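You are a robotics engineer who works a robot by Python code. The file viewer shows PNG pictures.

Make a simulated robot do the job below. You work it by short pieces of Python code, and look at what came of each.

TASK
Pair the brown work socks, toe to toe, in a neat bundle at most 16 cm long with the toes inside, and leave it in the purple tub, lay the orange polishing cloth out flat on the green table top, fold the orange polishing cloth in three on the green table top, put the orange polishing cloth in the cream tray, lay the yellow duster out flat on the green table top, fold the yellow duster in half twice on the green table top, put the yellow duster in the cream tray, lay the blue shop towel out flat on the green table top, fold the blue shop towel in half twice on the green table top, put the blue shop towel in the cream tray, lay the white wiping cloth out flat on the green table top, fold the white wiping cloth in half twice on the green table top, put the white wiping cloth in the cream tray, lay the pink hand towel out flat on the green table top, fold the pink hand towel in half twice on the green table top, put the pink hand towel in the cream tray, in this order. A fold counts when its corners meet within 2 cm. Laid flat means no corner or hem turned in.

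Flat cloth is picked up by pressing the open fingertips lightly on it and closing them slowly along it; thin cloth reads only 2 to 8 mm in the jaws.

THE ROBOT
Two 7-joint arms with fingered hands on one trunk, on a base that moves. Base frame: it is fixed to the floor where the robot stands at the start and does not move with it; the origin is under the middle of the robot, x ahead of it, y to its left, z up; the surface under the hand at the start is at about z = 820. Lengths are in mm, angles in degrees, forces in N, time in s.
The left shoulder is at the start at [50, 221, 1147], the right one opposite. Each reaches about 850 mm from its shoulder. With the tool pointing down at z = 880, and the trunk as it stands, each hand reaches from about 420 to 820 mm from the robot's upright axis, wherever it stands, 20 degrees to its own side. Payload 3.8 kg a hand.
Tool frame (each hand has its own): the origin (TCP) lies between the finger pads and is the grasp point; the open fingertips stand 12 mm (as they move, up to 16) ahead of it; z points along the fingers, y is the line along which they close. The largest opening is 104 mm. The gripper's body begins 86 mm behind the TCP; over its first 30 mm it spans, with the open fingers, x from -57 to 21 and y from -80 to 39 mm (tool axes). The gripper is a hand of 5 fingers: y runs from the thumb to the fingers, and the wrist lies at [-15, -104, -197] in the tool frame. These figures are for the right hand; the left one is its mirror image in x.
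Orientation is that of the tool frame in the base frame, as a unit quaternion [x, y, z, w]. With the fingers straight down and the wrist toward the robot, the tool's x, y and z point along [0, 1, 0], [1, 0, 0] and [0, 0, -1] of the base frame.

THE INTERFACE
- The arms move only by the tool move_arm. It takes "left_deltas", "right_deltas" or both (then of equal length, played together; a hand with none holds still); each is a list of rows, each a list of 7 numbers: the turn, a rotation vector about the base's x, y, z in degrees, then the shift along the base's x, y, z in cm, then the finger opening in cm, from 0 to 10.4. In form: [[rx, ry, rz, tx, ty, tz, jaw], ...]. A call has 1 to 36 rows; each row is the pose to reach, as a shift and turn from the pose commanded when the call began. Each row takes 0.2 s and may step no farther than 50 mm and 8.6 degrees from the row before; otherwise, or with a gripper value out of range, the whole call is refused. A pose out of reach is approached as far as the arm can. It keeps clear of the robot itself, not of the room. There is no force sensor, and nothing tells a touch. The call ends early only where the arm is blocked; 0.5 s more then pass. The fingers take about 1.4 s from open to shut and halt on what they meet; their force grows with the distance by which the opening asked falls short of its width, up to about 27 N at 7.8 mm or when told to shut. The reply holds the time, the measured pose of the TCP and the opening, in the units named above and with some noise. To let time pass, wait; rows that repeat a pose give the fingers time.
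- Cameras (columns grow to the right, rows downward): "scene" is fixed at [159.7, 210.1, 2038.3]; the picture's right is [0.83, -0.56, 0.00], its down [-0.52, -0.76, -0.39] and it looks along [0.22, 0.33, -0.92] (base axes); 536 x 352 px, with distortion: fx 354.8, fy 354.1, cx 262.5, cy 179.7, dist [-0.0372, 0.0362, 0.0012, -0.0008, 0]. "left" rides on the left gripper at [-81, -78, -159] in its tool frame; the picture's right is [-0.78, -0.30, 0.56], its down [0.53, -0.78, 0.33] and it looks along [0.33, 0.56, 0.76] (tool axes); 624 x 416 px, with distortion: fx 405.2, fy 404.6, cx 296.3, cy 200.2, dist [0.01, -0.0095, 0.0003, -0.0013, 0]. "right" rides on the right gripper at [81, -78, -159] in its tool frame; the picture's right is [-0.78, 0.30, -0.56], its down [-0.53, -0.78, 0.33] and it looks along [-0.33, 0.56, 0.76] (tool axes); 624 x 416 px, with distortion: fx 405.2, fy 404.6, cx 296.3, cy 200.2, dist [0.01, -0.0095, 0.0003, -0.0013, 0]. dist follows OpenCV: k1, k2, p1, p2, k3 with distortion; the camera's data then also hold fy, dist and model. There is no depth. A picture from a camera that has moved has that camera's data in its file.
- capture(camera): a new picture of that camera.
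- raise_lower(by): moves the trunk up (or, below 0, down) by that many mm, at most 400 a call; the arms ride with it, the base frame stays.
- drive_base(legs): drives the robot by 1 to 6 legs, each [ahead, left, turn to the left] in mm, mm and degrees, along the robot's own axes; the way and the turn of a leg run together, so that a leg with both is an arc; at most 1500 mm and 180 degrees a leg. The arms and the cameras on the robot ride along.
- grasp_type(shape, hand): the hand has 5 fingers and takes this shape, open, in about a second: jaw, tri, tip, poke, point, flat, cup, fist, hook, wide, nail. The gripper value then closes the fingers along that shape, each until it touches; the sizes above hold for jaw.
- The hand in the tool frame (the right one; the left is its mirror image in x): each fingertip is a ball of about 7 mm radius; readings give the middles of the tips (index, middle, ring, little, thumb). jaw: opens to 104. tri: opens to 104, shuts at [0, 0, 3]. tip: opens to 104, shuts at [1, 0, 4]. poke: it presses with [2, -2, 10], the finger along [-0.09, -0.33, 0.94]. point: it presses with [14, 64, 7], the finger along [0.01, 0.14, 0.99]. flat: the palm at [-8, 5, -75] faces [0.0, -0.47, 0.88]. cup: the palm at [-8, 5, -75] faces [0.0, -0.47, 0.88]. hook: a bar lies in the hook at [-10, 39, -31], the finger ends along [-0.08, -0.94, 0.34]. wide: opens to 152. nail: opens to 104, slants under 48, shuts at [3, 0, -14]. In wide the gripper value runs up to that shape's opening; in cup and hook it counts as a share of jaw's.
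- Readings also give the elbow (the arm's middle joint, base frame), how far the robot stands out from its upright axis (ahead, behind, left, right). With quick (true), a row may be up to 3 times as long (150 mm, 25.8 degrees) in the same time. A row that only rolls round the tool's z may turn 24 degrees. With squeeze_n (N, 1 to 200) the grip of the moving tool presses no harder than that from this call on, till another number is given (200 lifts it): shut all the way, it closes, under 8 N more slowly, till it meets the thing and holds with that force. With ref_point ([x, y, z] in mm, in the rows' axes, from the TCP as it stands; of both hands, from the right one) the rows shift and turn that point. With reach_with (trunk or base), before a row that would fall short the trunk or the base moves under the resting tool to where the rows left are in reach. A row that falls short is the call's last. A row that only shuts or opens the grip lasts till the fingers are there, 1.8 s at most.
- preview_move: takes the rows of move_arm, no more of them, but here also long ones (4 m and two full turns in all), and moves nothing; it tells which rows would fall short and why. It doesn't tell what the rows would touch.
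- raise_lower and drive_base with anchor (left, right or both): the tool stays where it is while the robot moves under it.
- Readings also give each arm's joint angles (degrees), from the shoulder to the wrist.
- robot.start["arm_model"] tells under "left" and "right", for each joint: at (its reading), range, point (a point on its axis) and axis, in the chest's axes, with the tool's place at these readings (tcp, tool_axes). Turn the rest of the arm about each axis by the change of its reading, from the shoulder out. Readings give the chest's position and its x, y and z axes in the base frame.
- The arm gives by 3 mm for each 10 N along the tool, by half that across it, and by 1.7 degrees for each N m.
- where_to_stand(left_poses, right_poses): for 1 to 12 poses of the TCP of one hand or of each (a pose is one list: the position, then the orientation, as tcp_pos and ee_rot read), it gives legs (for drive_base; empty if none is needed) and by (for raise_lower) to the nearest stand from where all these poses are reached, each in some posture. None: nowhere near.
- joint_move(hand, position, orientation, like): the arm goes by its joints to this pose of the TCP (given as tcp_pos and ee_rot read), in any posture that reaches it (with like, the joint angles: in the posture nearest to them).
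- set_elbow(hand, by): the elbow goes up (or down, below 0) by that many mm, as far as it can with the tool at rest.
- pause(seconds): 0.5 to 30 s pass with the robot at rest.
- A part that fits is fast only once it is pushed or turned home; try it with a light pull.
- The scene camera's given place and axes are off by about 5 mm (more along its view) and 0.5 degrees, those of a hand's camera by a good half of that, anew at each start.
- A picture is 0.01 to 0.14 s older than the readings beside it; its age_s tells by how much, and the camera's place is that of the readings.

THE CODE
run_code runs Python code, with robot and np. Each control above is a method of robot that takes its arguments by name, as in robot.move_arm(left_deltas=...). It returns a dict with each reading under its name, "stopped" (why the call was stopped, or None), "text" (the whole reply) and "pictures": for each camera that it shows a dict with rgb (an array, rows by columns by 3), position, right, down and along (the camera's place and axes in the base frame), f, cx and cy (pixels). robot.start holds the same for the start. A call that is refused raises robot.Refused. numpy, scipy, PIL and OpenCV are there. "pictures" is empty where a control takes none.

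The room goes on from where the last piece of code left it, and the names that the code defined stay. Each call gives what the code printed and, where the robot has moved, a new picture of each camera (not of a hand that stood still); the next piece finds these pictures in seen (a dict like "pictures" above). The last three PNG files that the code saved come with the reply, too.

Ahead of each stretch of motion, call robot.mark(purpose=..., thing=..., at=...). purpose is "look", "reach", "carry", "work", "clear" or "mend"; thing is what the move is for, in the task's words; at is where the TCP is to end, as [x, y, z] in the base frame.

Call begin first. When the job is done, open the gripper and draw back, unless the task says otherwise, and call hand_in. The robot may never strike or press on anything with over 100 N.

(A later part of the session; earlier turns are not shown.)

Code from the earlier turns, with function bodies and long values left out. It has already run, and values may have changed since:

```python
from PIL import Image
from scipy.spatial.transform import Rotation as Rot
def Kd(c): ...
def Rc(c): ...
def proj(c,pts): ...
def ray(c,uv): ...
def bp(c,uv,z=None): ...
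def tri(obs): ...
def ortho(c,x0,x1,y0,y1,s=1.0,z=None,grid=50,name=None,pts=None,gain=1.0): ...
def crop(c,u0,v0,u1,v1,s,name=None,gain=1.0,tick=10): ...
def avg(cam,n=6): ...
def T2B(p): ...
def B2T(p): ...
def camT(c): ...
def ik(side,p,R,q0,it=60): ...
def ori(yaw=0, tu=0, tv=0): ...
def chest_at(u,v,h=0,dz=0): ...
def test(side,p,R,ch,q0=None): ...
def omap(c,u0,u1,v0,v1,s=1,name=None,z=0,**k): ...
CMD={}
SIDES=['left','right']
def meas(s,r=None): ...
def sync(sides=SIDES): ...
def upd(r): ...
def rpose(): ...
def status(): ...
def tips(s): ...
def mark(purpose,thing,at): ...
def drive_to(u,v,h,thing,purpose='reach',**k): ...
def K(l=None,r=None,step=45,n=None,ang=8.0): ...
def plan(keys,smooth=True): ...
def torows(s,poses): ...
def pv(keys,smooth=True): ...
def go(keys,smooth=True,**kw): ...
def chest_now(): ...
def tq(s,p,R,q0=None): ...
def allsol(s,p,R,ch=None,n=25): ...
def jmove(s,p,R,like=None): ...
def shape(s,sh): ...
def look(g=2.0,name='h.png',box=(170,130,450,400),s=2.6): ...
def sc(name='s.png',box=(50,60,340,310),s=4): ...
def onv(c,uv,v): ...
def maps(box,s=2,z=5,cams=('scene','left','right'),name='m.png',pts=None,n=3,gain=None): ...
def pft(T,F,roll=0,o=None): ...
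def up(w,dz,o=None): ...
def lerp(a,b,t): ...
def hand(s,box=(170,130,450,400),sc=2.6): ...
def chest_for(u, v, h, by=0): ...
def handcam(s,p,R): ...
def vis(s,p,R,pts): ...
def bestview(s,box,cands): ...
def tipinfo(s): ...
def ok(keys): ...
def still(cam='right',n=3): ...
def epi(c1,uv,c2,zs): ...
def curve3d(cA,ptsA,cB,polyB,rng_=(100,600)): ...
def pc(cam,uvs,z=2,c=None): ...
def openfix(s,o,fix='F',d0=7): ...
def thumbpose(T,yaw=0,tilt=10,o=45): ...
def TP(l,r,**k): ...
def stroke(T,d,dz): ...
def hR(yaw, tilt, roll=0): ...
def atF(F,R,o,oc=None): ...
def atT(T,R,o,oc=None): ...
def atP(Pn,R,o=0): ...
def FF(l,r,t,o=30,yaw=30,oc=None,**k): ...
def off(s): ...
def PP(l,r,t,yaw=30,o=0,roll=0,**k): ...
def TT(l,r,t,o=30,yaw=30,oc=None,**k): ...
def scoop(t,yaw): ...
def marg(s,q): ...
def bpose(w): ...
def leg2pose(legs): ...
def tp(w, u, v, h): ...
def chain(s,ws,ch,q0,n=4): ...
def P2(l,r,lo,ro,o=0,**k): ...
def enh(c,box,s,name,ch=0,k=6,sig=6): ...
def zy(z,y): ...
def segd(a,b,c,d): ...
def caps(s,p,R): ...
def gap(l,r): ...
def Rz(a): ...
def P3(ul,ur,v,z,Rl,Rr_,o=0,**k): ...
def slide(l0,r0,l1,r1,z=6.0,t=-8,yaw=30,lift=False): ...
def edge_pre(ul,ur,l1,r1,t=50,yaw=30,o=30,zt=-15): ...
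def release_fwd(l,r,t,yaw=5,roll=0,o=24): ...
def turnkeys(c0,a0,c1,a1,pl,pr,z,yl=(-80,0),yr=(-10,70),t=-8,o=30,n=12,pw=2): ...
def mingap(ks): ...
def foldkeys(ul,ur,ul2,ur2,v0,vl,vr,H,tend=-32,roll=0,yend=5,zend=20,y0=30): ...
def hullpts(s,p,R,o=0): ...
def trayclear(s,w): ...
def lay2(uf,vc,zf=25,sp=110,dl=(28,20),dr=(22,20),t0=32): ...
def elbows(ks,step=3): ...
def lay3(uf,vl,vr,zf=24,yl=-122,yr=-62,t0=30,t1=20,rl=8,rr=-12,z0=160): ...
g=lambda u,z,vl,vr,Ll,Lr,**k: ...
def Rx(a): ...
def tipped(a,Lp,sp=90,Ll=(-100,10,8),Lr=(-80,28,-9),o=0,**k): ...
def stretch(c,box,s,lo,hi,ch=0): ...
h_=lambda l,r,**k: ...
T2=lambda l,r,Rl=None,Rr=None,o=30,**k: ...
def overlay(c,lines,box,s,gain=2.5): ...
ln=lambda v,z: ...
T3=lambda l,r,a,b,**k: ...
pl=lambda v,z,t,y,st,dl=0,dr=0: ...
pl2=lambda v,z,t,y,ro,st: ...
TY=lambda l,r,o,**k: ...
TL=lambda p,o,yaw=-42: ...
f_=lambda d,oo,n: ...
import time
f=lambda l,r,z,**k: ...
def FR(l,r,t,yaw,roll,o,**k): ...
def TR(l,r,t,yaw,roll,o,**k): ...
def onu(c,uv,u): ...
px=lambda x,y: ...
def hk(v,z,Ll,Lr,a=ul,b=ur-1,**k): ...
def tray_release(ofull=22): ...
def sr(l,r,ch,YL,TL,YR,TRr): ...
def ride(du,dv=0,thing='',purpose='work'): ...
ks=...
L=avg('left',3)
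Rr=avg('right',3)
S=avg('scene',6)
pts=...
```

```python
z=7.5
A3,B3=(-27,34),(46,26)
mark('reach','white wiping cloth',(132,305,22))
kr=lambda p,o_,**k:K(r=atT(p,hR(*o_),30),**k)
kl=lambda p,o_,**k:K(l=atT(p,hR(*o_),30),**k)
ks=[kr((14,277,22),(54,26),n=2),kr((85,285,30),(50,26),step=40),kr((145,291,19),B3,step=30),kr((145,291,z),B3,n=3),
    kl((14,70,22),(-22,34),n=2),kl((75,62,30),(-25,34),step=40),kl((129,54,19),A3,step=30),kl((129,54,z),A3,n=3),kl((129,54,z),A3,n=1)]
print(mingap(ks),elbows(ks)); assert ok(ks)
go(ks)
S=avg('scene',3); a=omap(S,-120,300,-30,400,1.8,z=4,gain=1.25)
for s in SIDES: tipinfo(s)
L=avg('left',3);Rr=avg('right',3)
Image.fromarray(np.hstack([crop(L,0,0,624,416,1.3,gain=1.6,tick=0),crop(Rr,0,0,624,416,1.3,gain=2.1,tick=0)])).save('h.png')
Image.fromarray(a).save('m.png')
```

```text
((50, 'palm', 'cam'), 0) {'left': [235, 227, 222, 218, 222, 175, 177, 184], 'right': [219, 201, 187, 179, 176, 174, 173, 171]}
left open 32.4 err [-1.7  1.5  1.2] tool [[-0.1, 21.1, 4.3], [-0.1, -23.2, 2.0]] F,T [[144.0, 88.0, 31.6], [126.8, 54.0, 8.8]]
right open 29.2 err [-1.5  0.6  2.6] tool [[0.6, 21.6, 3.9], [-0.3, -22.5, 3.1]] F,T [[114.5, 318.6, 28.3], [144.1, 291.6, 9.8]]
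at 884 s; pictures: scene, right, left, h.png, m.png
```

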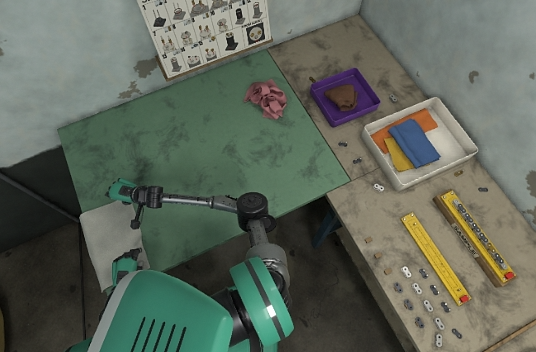

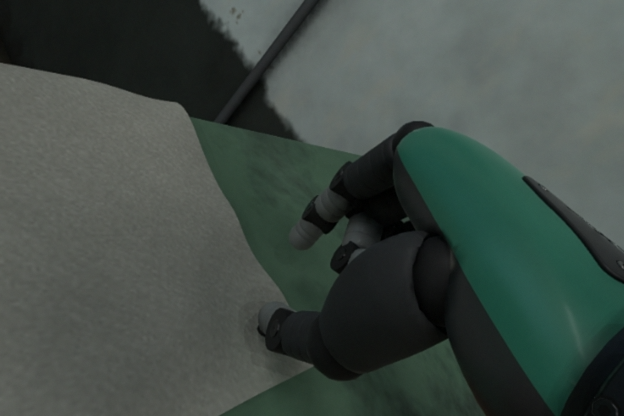

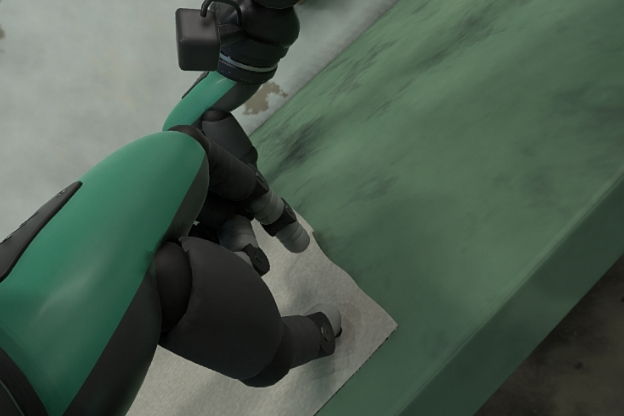

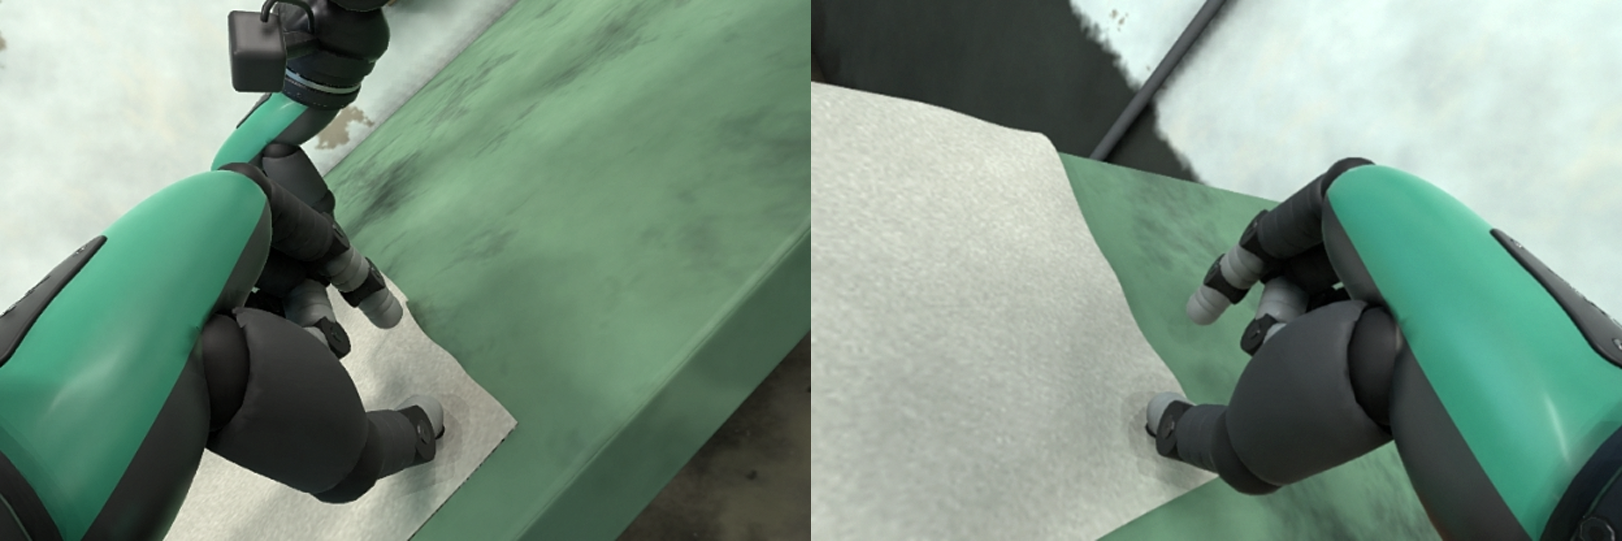

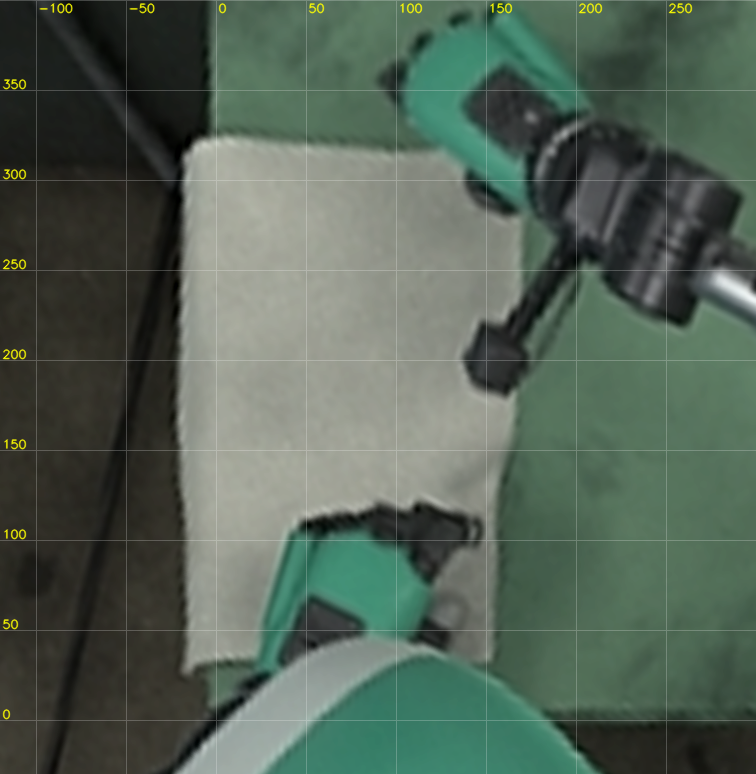

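```python
mark('work','white wiping cloth',(80,305,22))
ks=[T3((74,54,z),(86,294,z),(-25,34),(48,26),step=12),T3((74,54,z),(86,294,z),(-25,34),(48,26),n=4)]
assert ok(ks); go(ks)
S=avg('scene',3); a=omap(S,-120,430,-30,400,1.6,z=4,gain=1.25)
mark('work','white wiping cloth',(325,312,22))
ks=[T3((200,55,z),(205,297,z),(-30,33),(44,26),step=13),T3((340,56,z),(339,299,z),(-36,32),(38,26),step=18)]
print(mingap(ks),elbows(ks)); assert ok(ks); go(ks)
S=avg('scene',5); b=omap(S,-120,430,-30,400,1.6,z=4,gain=1.25)
for s in SIDES: tipinfo(s)
L=avg('left',3);Rr=avg('right',3)
Image.fromarray(np.hstack([crop(L,0,0,624,416,1.3,gain=1.6,tick=0),crop(Rr,0,0,624,416,1.3,gain=2.1,tick=0)])).save('h.png')
Image.fromarray(np.hstack([a,b])).save('m.png')
```

```text
((35, 'palm', 'cam'), 17) {'left': [234, 207, 175, 142, 113, 90, 79], 'right': [202, 192, 186, 185, 184, 190, 196]}
left open 30.5 err [-1.6  1.9  3.3] tool [[-0.1, 21.1, 4.3], [-1.9, -22.8, 3.3]] F,T [[360.4, 88.1, 32.3], [339.7, 56.3, 10.1]]
right open 30.0 err [-1.7  0.9  2.7] tool [[0.6, 21.6, 3.9], [-1.2, -23.6, 3.3]] F,T [[312.3, 330.6, 28.5], [339.2, 299.8, 9.2]]
at 890 s; pictures: scene, right, left, h.png, m.png
```

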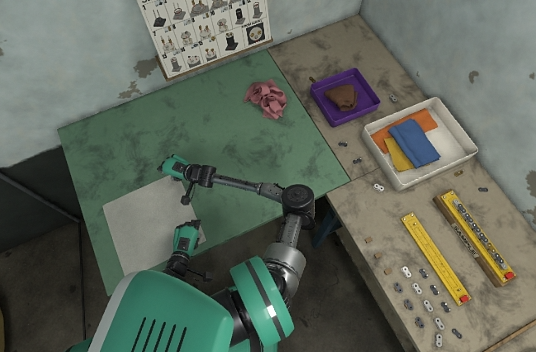

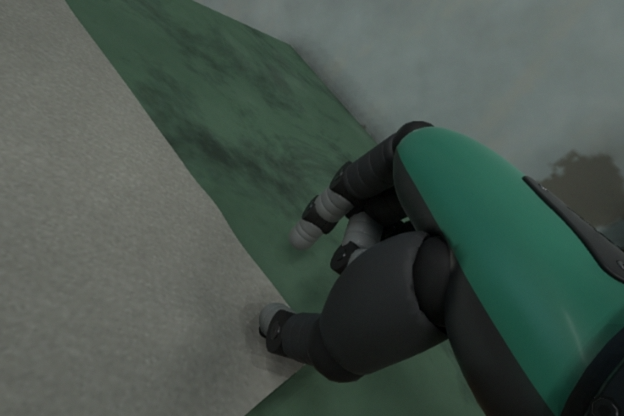

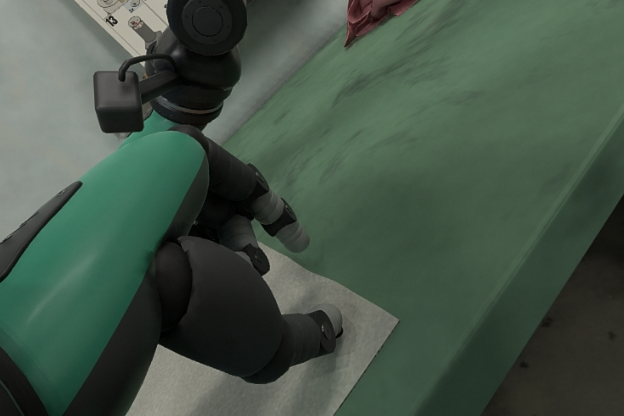

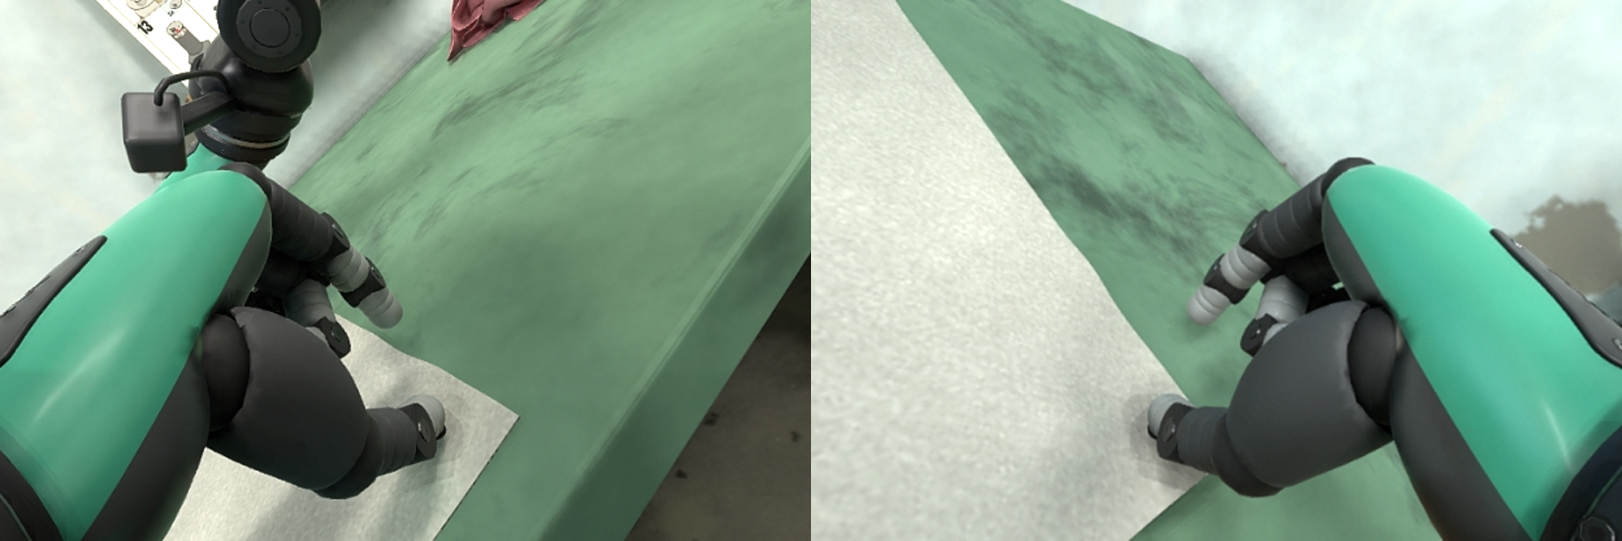

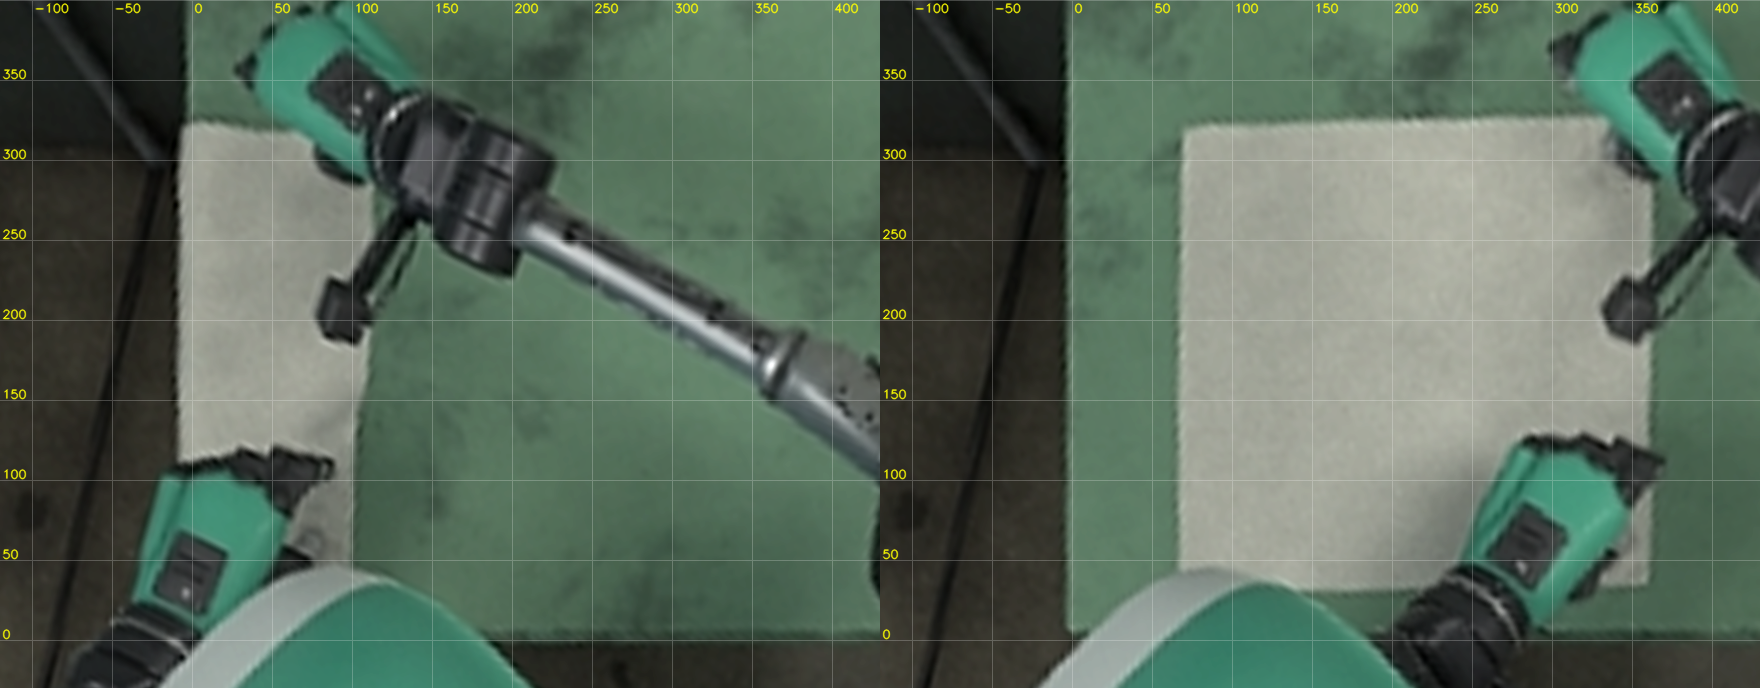

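```python
mark('clear','white wiping cloth',(335,50,20))
ks=[T3((338,57,24),(339,299,24),(-36,32),(38,26),n=2),T3((240,50,40),(345,215,45),(-33,20),(35,16),step=40),FF((104,68,22),(324,70,22),-8,yaw=30,step=35)]
print(mingap(ks),elbows(ks)); assert ok(ks); go(ks)
mark('reach','white wiping cloth',(335,50,25))
upd(robot.raise_lower(by=55,anchor='both')); sync()
status()
cs=maps((40,390,-20,350),s=1.7,z=2,gain={'scene':1.25,'left':1.5,'right':2.0})
```

```text
((35, 'palm', 'cam'), 0) {'left': [77, 93, 140, 202, 228], 'right': [240, 233, 239, 242, 241]}
t 894.5 robot uvh [ 228.4 -301.7   -0.2] chest [ 229. -311.  414.] pitch 3.5 out [415.0, 362.0, 523.0, 514.0]
left [92.7 50.6 29. ] err [0. 0. 0.] 0.0 open 30.7 tip q [ 15.  54. -42. 130.  34. -68.  28.] elb [-218. -213.  232.]
right [333.   53.7  32.2] err [0. 0. 0.] 0.0 open 29.3 tip q [ 60.  58. -89. 129.  36. -60.  50.] elb [ 683. -122.  311.]
at 895 s; pictures: scene, right, left, m.png
```

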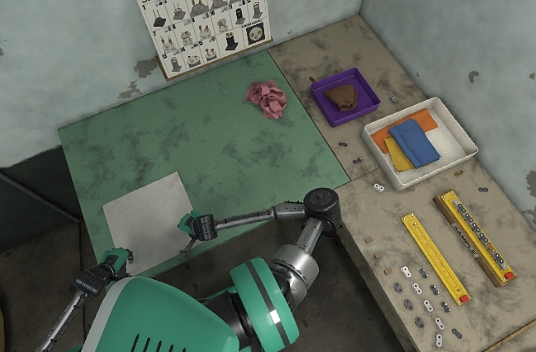

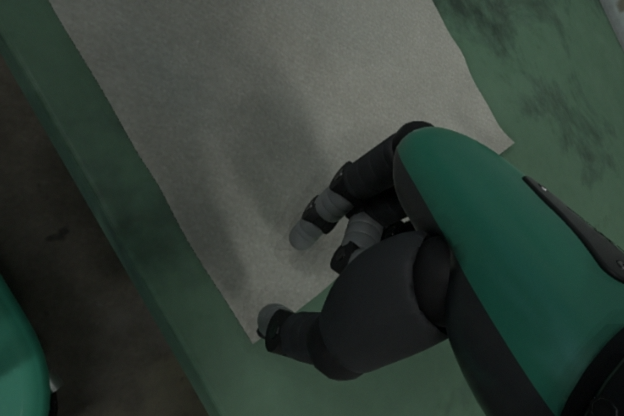

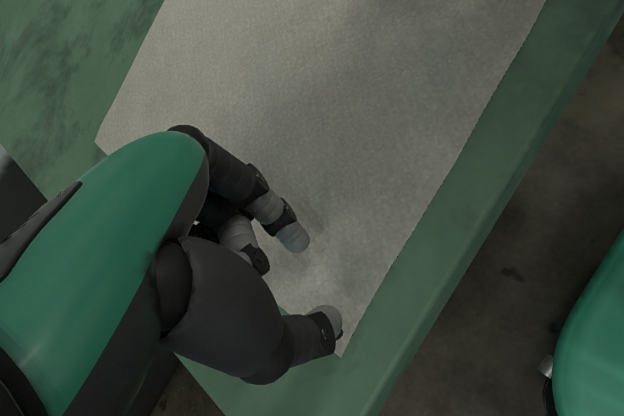

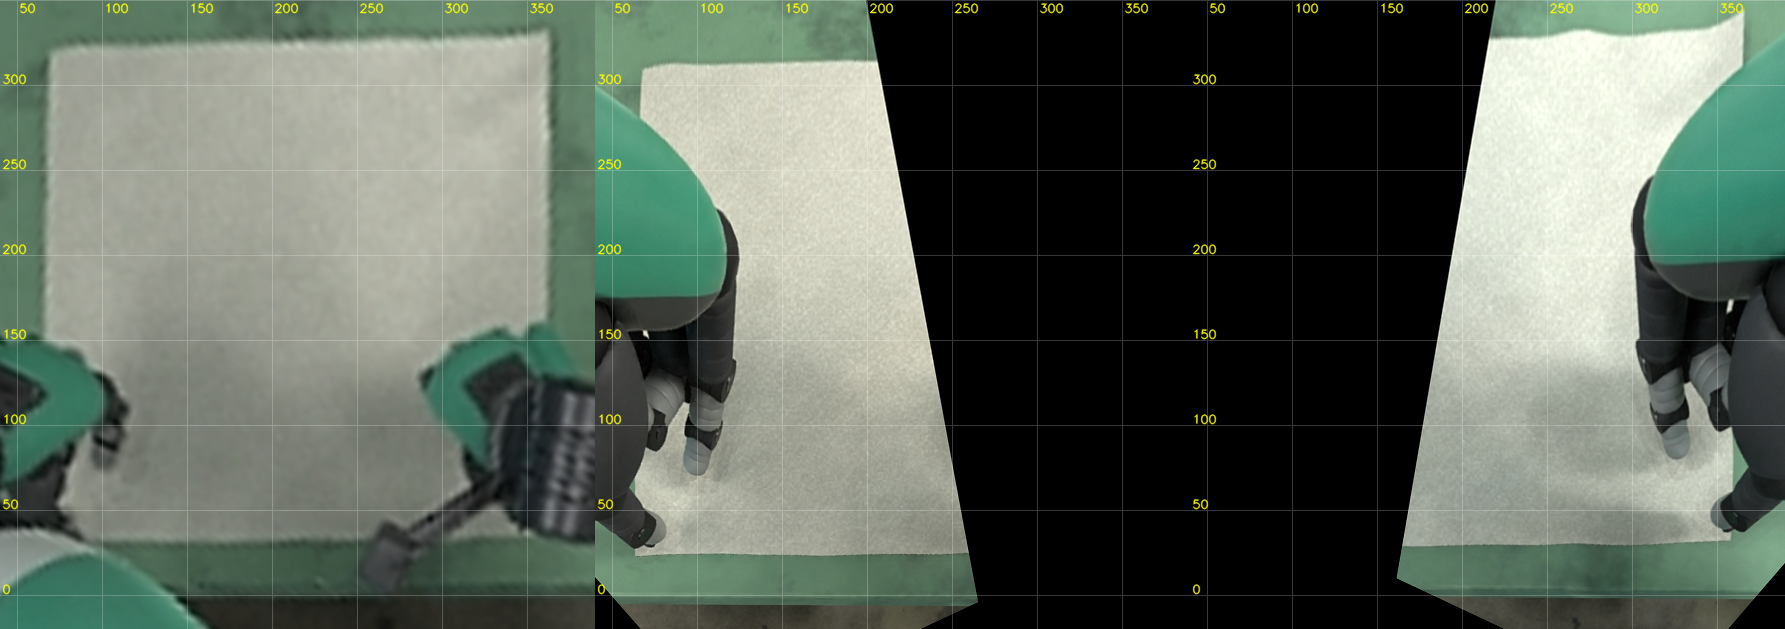

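```python
ul,ur=84,338
mark('reach','white wiping cloth',(ur,0,0))
l0,r0,l1,r1=(102,66),(322,70),(102,23),(322,22)
ks=slide(l0,r0,l1,r1,z=7.5)+edge_pre(ul,ur,l1,r1,zt=-19)
print(mingap(ks),elbows(ks)); assert ok(ks); go(ks)
for s in SIDES: tipinfo(s)
L=avg('left',3);Rr=avg('right',3)
Image.fromarray(np.hstack([crop(L,150,100,550,416,2,gain=1.8,tick=0),crop(Rr,74,100,474,416,2,gain=2.3,tick=0)])).save('h.png')
Image.fromarray(omap(avg('scene',4),30,400,-40,320,2,z=2,gain=1.25)).save('m.png')
```

```text
((106, 'cam', 'cam'), 0) {'left': [244, 248, 261, 268, 309, 340, 302, 284, 282], 'right': [288, 274, 268, 264, 283, 304, 275, 260, 258]}
left open 30.7 err [-0.7  0.1 -0.2] tool [[0.1, 22.4, 4.2], [-0.3, -23.1, 2.8]] F,T [[93.9, 13.8, 13.9], [79.2, -12.8, -20.0]]
right open 29.2 err [-1.4  0.7 -0.4] tool [[0.6, 21.6, 3.9], [-0.2, -22.3, 3.4]] F,T [[325.7, 13.3, 13.3], [340.7, -11.1, -20.0]]
at 900 s; pictures: scene, right, left, h.png, m.png
```

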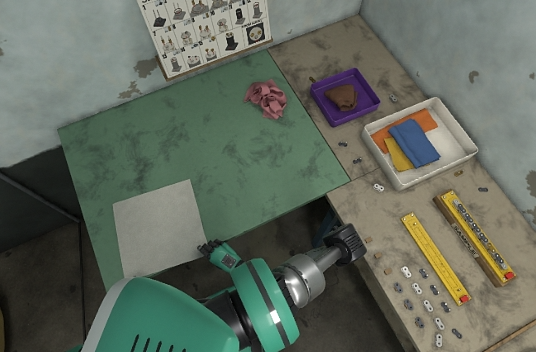

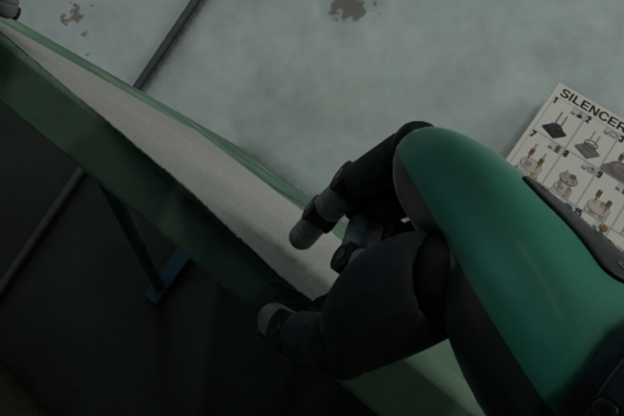

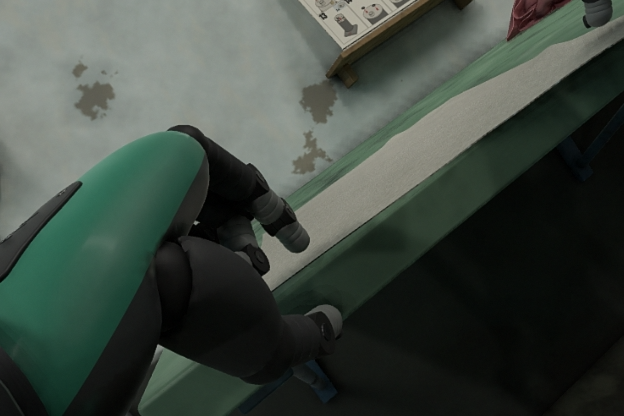

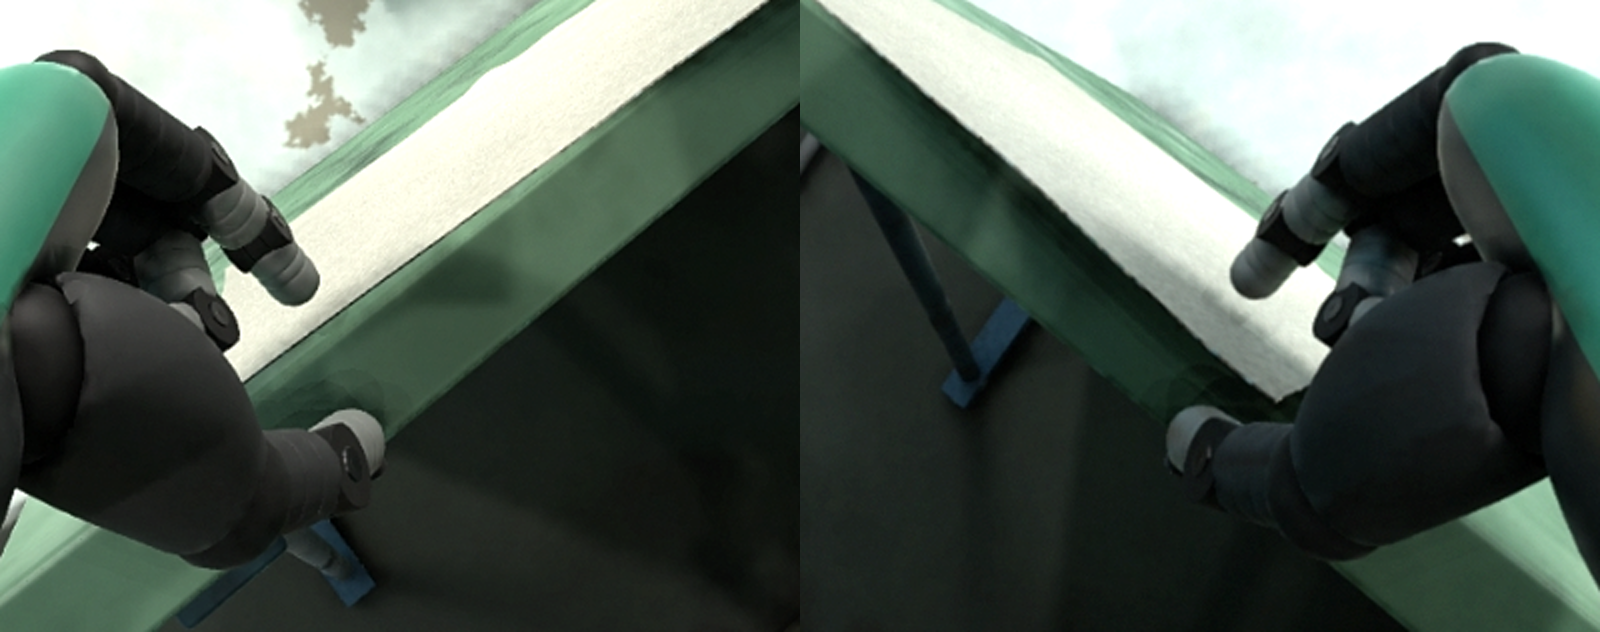

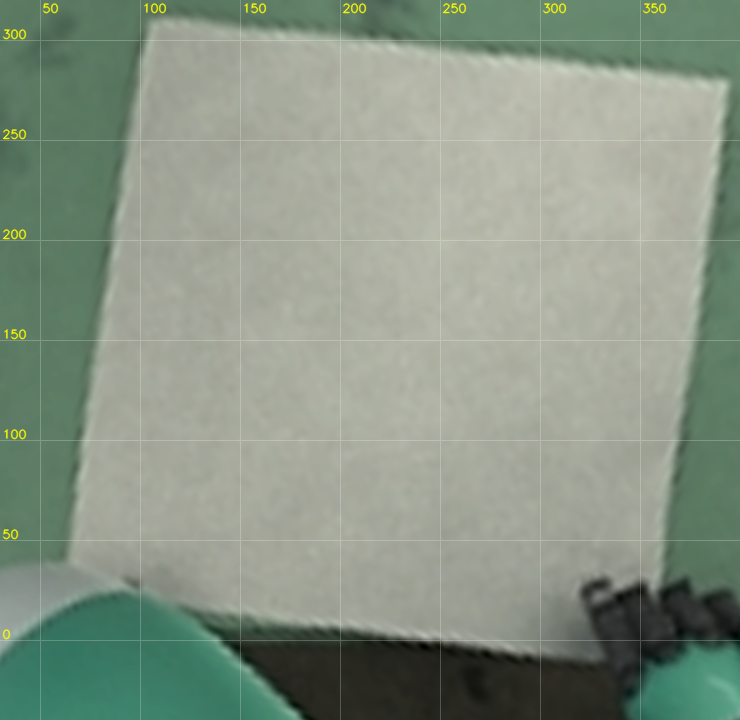

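```python
print('R corner',[pc('right',[(314,300),(270,262),(220,217)],z_,Rr).tolist() for z_ in (2,-1,-4)])
print('L hem',pc('left',[(275,289),(340,240),(420,183),(520,108)],2,L).tolist())
print(camT(L)['position'].round(),camT(Rr)['position'].round())
Image.fromarray(omap(avg('scene',6),250,400,-50,60,6,z=2,gain=1.4)).save('m.png')
```

```text
R corner [[[352.5, -29.1], [328.5, -24.6], [296.4, -15.8]], [[352.4, -16.5], [326.5, -11.7], [291.9, -2.2]], [[352.3, -3.9], [324.6, 1.3], [287.5, 11.4]]]
L hem [[72.1, 8.3], [112.3, 5.8], [160.6, -3.6], [227.2, -8.7]]
[  71. -191.   44.] [ 354. -191.   40.]
at 900 s; pictures: m.png
```

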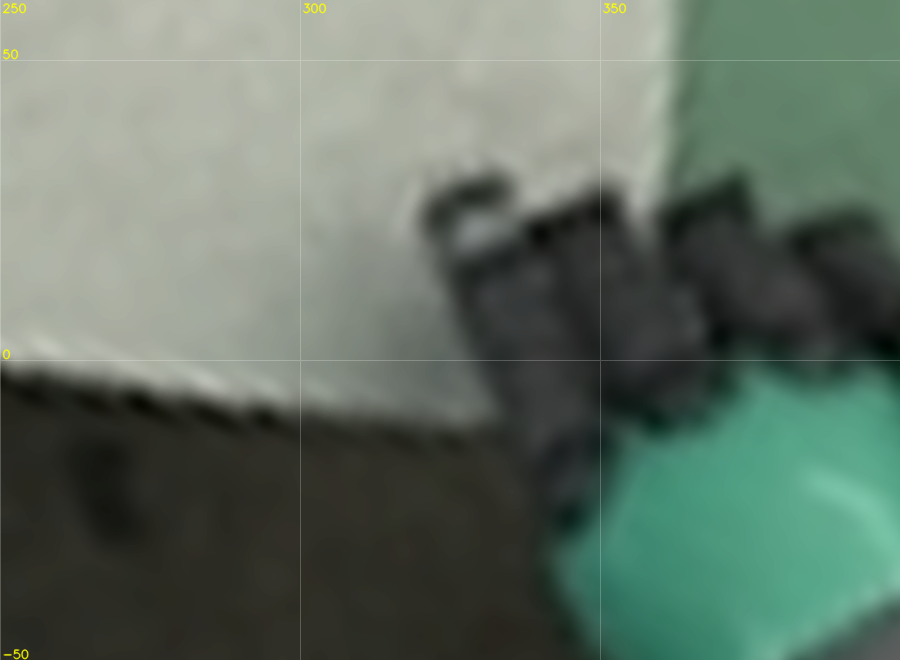

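```python
ur=335; ul=81
RL=lambda t:hR(-30,t); RR=hR(30,50)
mark('mend','white wiping cloth',(ul,0,0))
ks=[K(l=atT((80,-13,2),RL(46),30),r=atT((ur+3,-9,-10),RR,26),n=2),
    K(l=atT((86,6,22),RL(38),30),r=atT((ur+2,-8,-3),RR,14),n=2),
    K(l=atT((95,44,18),RL(33),30),r=atP((ur,-2,5),RR),n=2),
    K(l=atT((95,44,7.2),RL(33),30),n=3),K(l=atT((95,44,7.2),RL(33),30),n=1),
    K(l=atT((94,12,7.2),RL(33),30),n=4),K(l=atT((94,12,7.2),RL(33),30),n=1),
    K(l=atT((90,6,20),RL(36),30),n=2),K(l=atT((74,-32,8),RL(44),30),n=2),K(l=atT((ul-12,-33,-19),RL(50),30),n=2),K(l=atT((ul-4,-12,-19),RL(50),30),n=2)]
print(mingap(ks)); assert ok(ks); go(ks,squeeze_n=8)
for s in SIDES: tipinfo(s)
L=avg('left',3);Rr=avg('right',3)
Image.fromarray(np.hstack([crop(L,150,100,550,416,2,gain=1.8,tick=0),crop(Rr,74,100,474,416,2,gain=2.3,tick=0)])).save('h.png')
Image.fromarray(omap(avg('scene',4),30,400,-40,320,2,z=2,gain=1.25)).save('m.png')
```

```text
((211, 'thumb', 'thumb'), 12)
left open 29.4 err [-0.1  1.5  1.5] tool [[0.1, 22.4, 4.2], [-0.3, -23.1, 2.8]] F,T [[91.6, 15.2, 15.6], [76.8, -11.4, -18.3]]
right open 0.1 err [ 0.3 -0.5  0. ] tool [[2.1, 4.0, 4.2], [-0.1, -9.1, 5.4]] F,T [[331.9, -0.8, 7.6], [337.6, -6.2, -3.2]]
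at 905 s; pictures: scene, right, h.png, m.png
```

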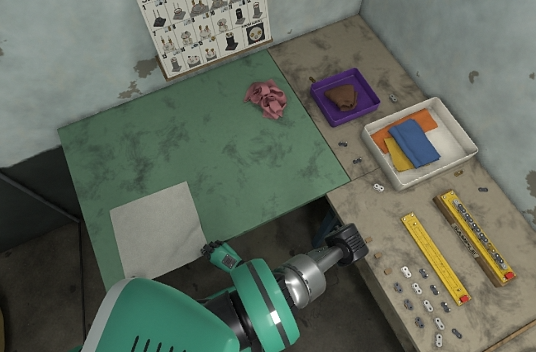

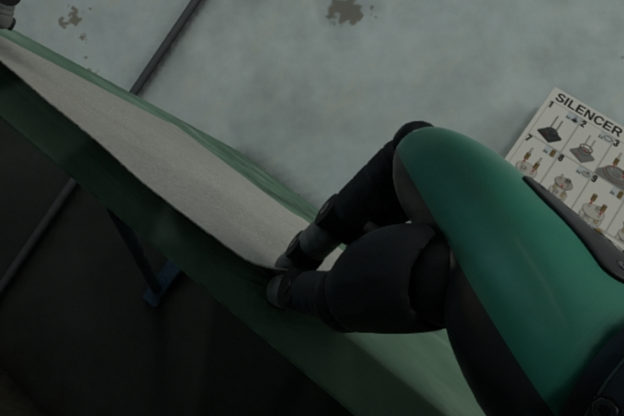

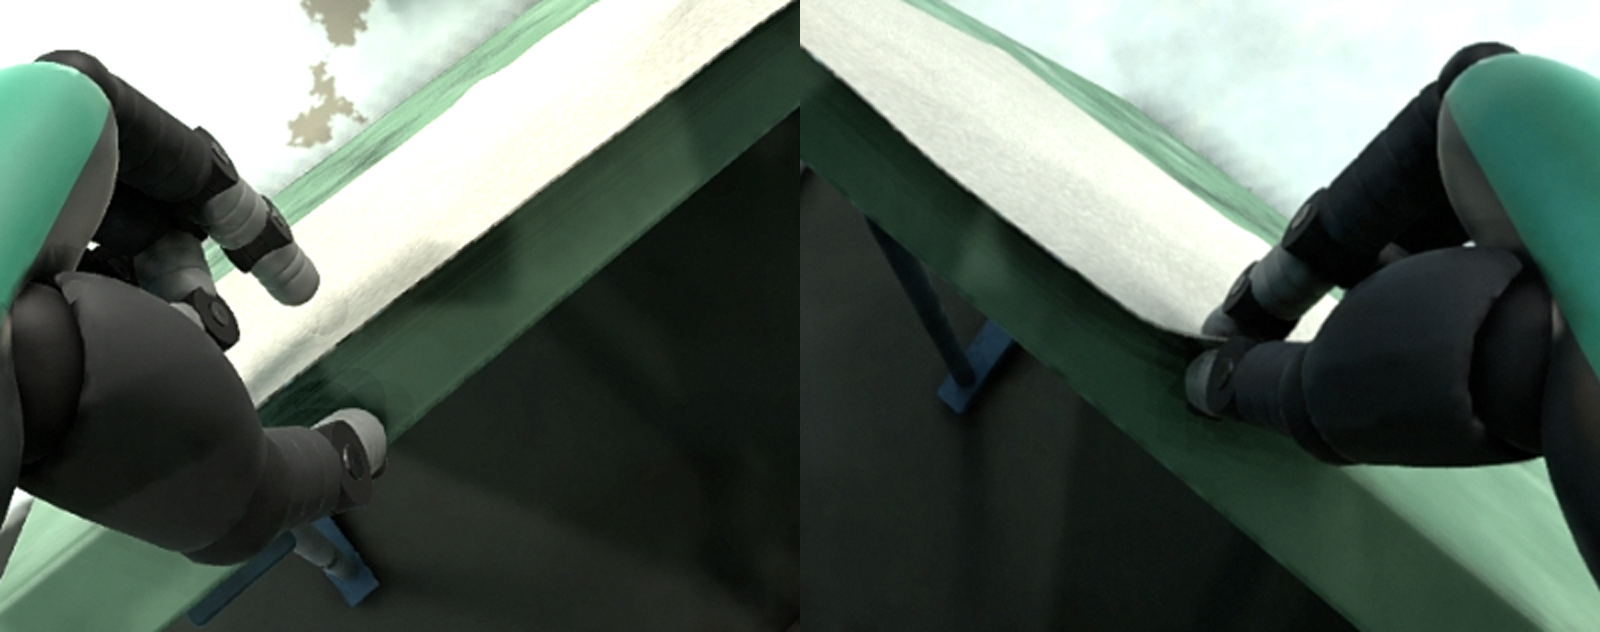

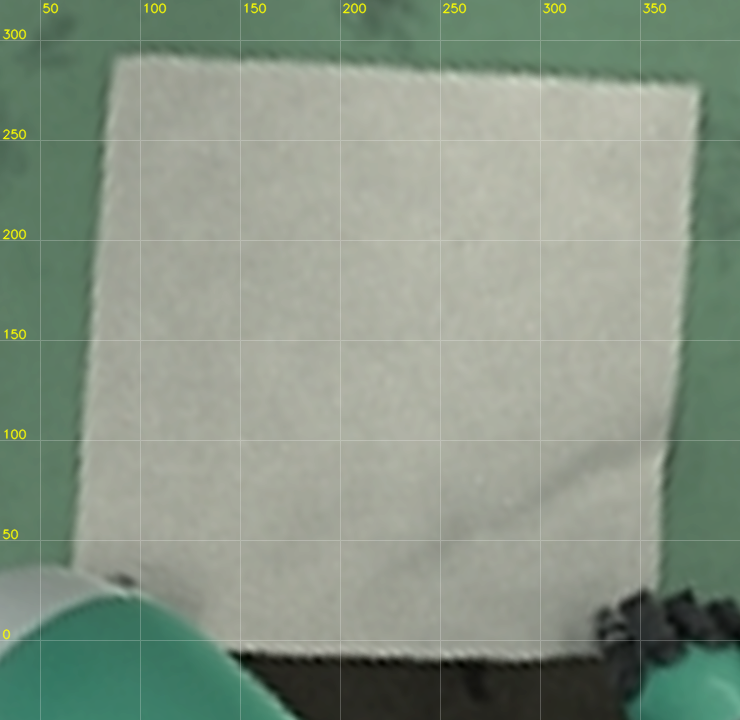

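```python
ks=[K(l=atF((90,15,5.8),RL(50),30),n=3),K(l=atF((90,15,5.8),RL(50),30),n=1),K(l=atF((89,5,5.8),RL(50),30),n=3),K(l=atF((88,9,15),RL(50),28),n=2)]
assert ok(ks); go(ks)
S=avg('scene',4); L=avg('left',2)
a=omap(S,30,400,-40,320,1.8,z=2,gain=1.25)
print('L hem',[onv(L,[(290,295)],v).round(1).tolist() for v in (-8,-16)])
Image.fromarray(a).save('m.png'); crop(L,150,100,550,416,2,'h.png',gain=1.6,tick=20);
tipinfo('left')
```

```text
L hem [[[68.8, -8.0, -0.6]], [[68.6, -16.0, 1.4]]]
left open 28.1 err [-0.3  0.   1.9] tool [[-0.1, 21.4, 4.5], [-0.9, -21.9, 2.8]] F,T [[88.1, 9.6, 16.8], [74.3, -16.2, -15.1]]
at 908 s; pictures: scene, left, m.png, h.png
```

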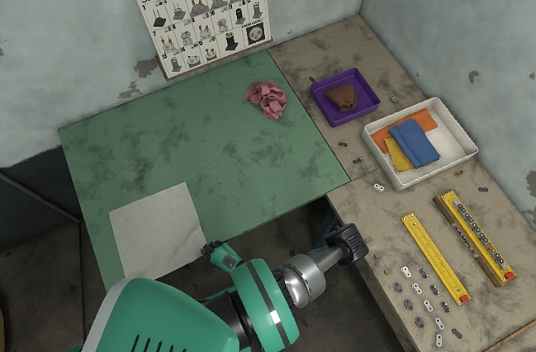

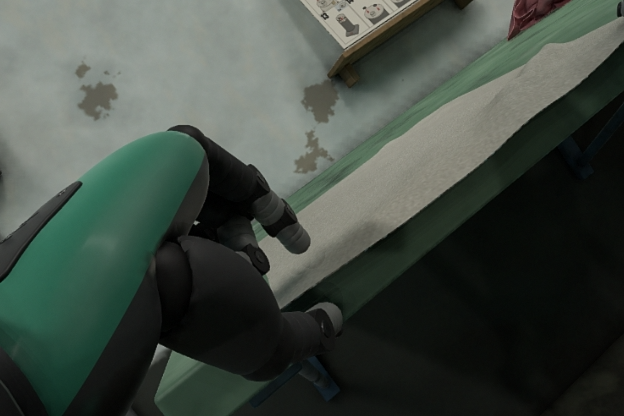

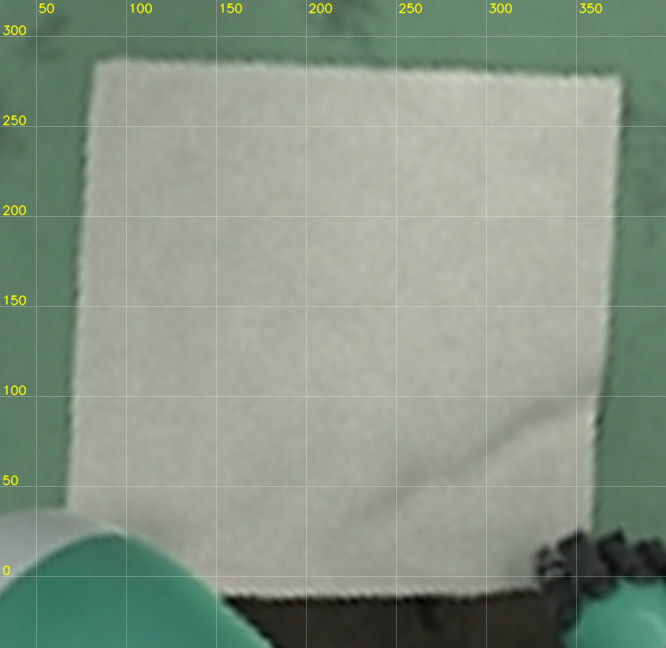

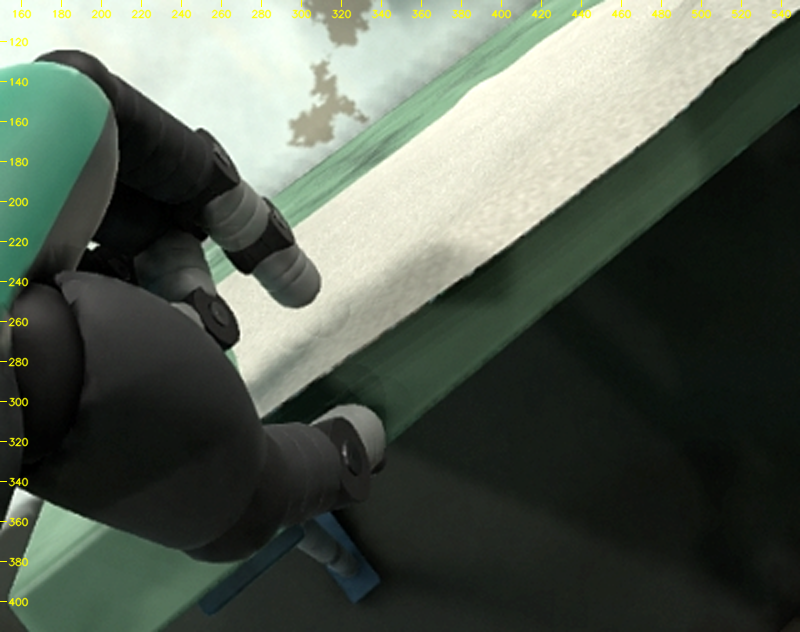

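```python
ul=82
ks=[K(l=atT((ul-3,-9,-10),RL(50),24),n=2),K(l=atT((ul-2,-7.5,-3),RL(50),12),n=2),K(l=atP((ul,-1.5,5),RL(50)),n=2),K(l=atP((ul,-1.5,5),RL(50)),n=1)]
go(ks,squeeze_n=8); time.sleep(.6)
mark('work','white wiping cloth',(355,256,17))
fk_=foldkeys(ul,ur,99,354,-2,267,256,140,tend=-30,yend=8,zend=17)
print(mingap(fk_),elbows(fk_)); assert ok(fk_)
go(fk_[:2])
for s in SIDES: tipinfo(s)
L=avg('left',2);Rr=avg('right',2)
Image.fromarray(np.hstack([crop(L,150,100,550,416,2,gain=1.6,tick=0),crop(Rr,74,100,474,416,2,gain=2.1,tick=0)])).save('h.png')
```

```text
((32, 'cam', 'cam'), 20) {'left': [292, 326, 341, 295, 321, 339, 332, 319, 309, 306], 'right': [270, 293, 302, 289, 327, 343, 333, 319, 309, 305]}
['left hand would fall short: row 7, 8, 9 (row 7: joint 4 at its end (1 is at the shoulder); short by 9.0 mm and 3.0 degrees; another posture of the arm reaches the last po', 'right hand would fall short: row 7, 8, 9 (row 7: joint 4 at its end (1 is at the shoulder); short by 8.0 mm and 2.0 degrees; another posture of the arm reaches the last p']
Traceback (most recent call last):
  File "code330", line 6, in <module>
    print(mingap(fk_),elbows(fk_)); assert ok(fk_)
                                           ~~^^^^^
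AssertionError
at 911 s; pictures: scene, left
```

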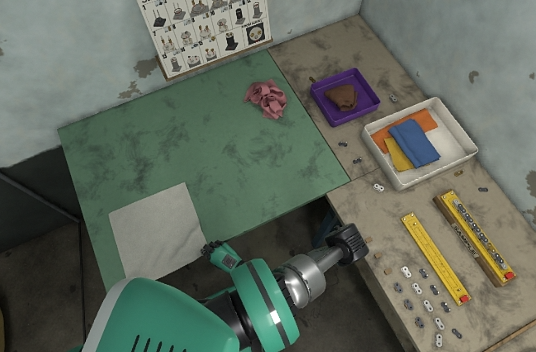

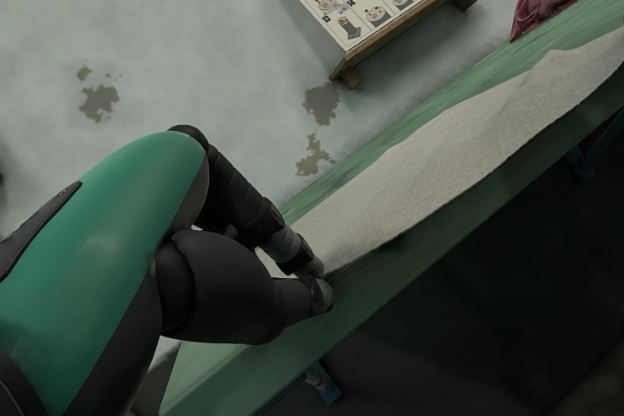

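```python
for H in (125,115,105):
    fk_=foldkeys(ul,ur,99,354,-2,267,256,H,tend=-30,yend=8,zend=17)
    good=ok(fk_); print(H,good)
    if good: break
assert good
go(fk_[:3])
for s in SIDES: tipinfo(s)
L=avg('left',2);Rr=avg('right',2);S=avg('scene',5)
Image.fromarray(np.hstack([crop(L,0,0,624,416,1.3,gain=1.6,tick=0),crop(Rr,0,0,624,416,1.3,gain=2.1,tick=0)])).save('h.png')
Image.fromarray(omap(S,30,400,-40,320,2,z=2,gain=1.25)).save('m.png')
```

```text
125 True
left open 0.0 err [-0.8  0.4  1. ] tool [[-2.5, 6.0, 5.8], [-0.1, -5.9, 3.9]] F,T [[91.6, 97.7, 112.1], [85.3, 87.1, 112.0]]
right open 0.1 err [-0.3  0.9 -0.4] tool [[1.7, 4.8, 4.9], [-0.3, -8.1, 3.7]] F,T [[338.2, 93.4, 111.4], [344.3, 81.9, 110.3]]
at 916 s; pictures: scene, right, left, h.png, m.png
```

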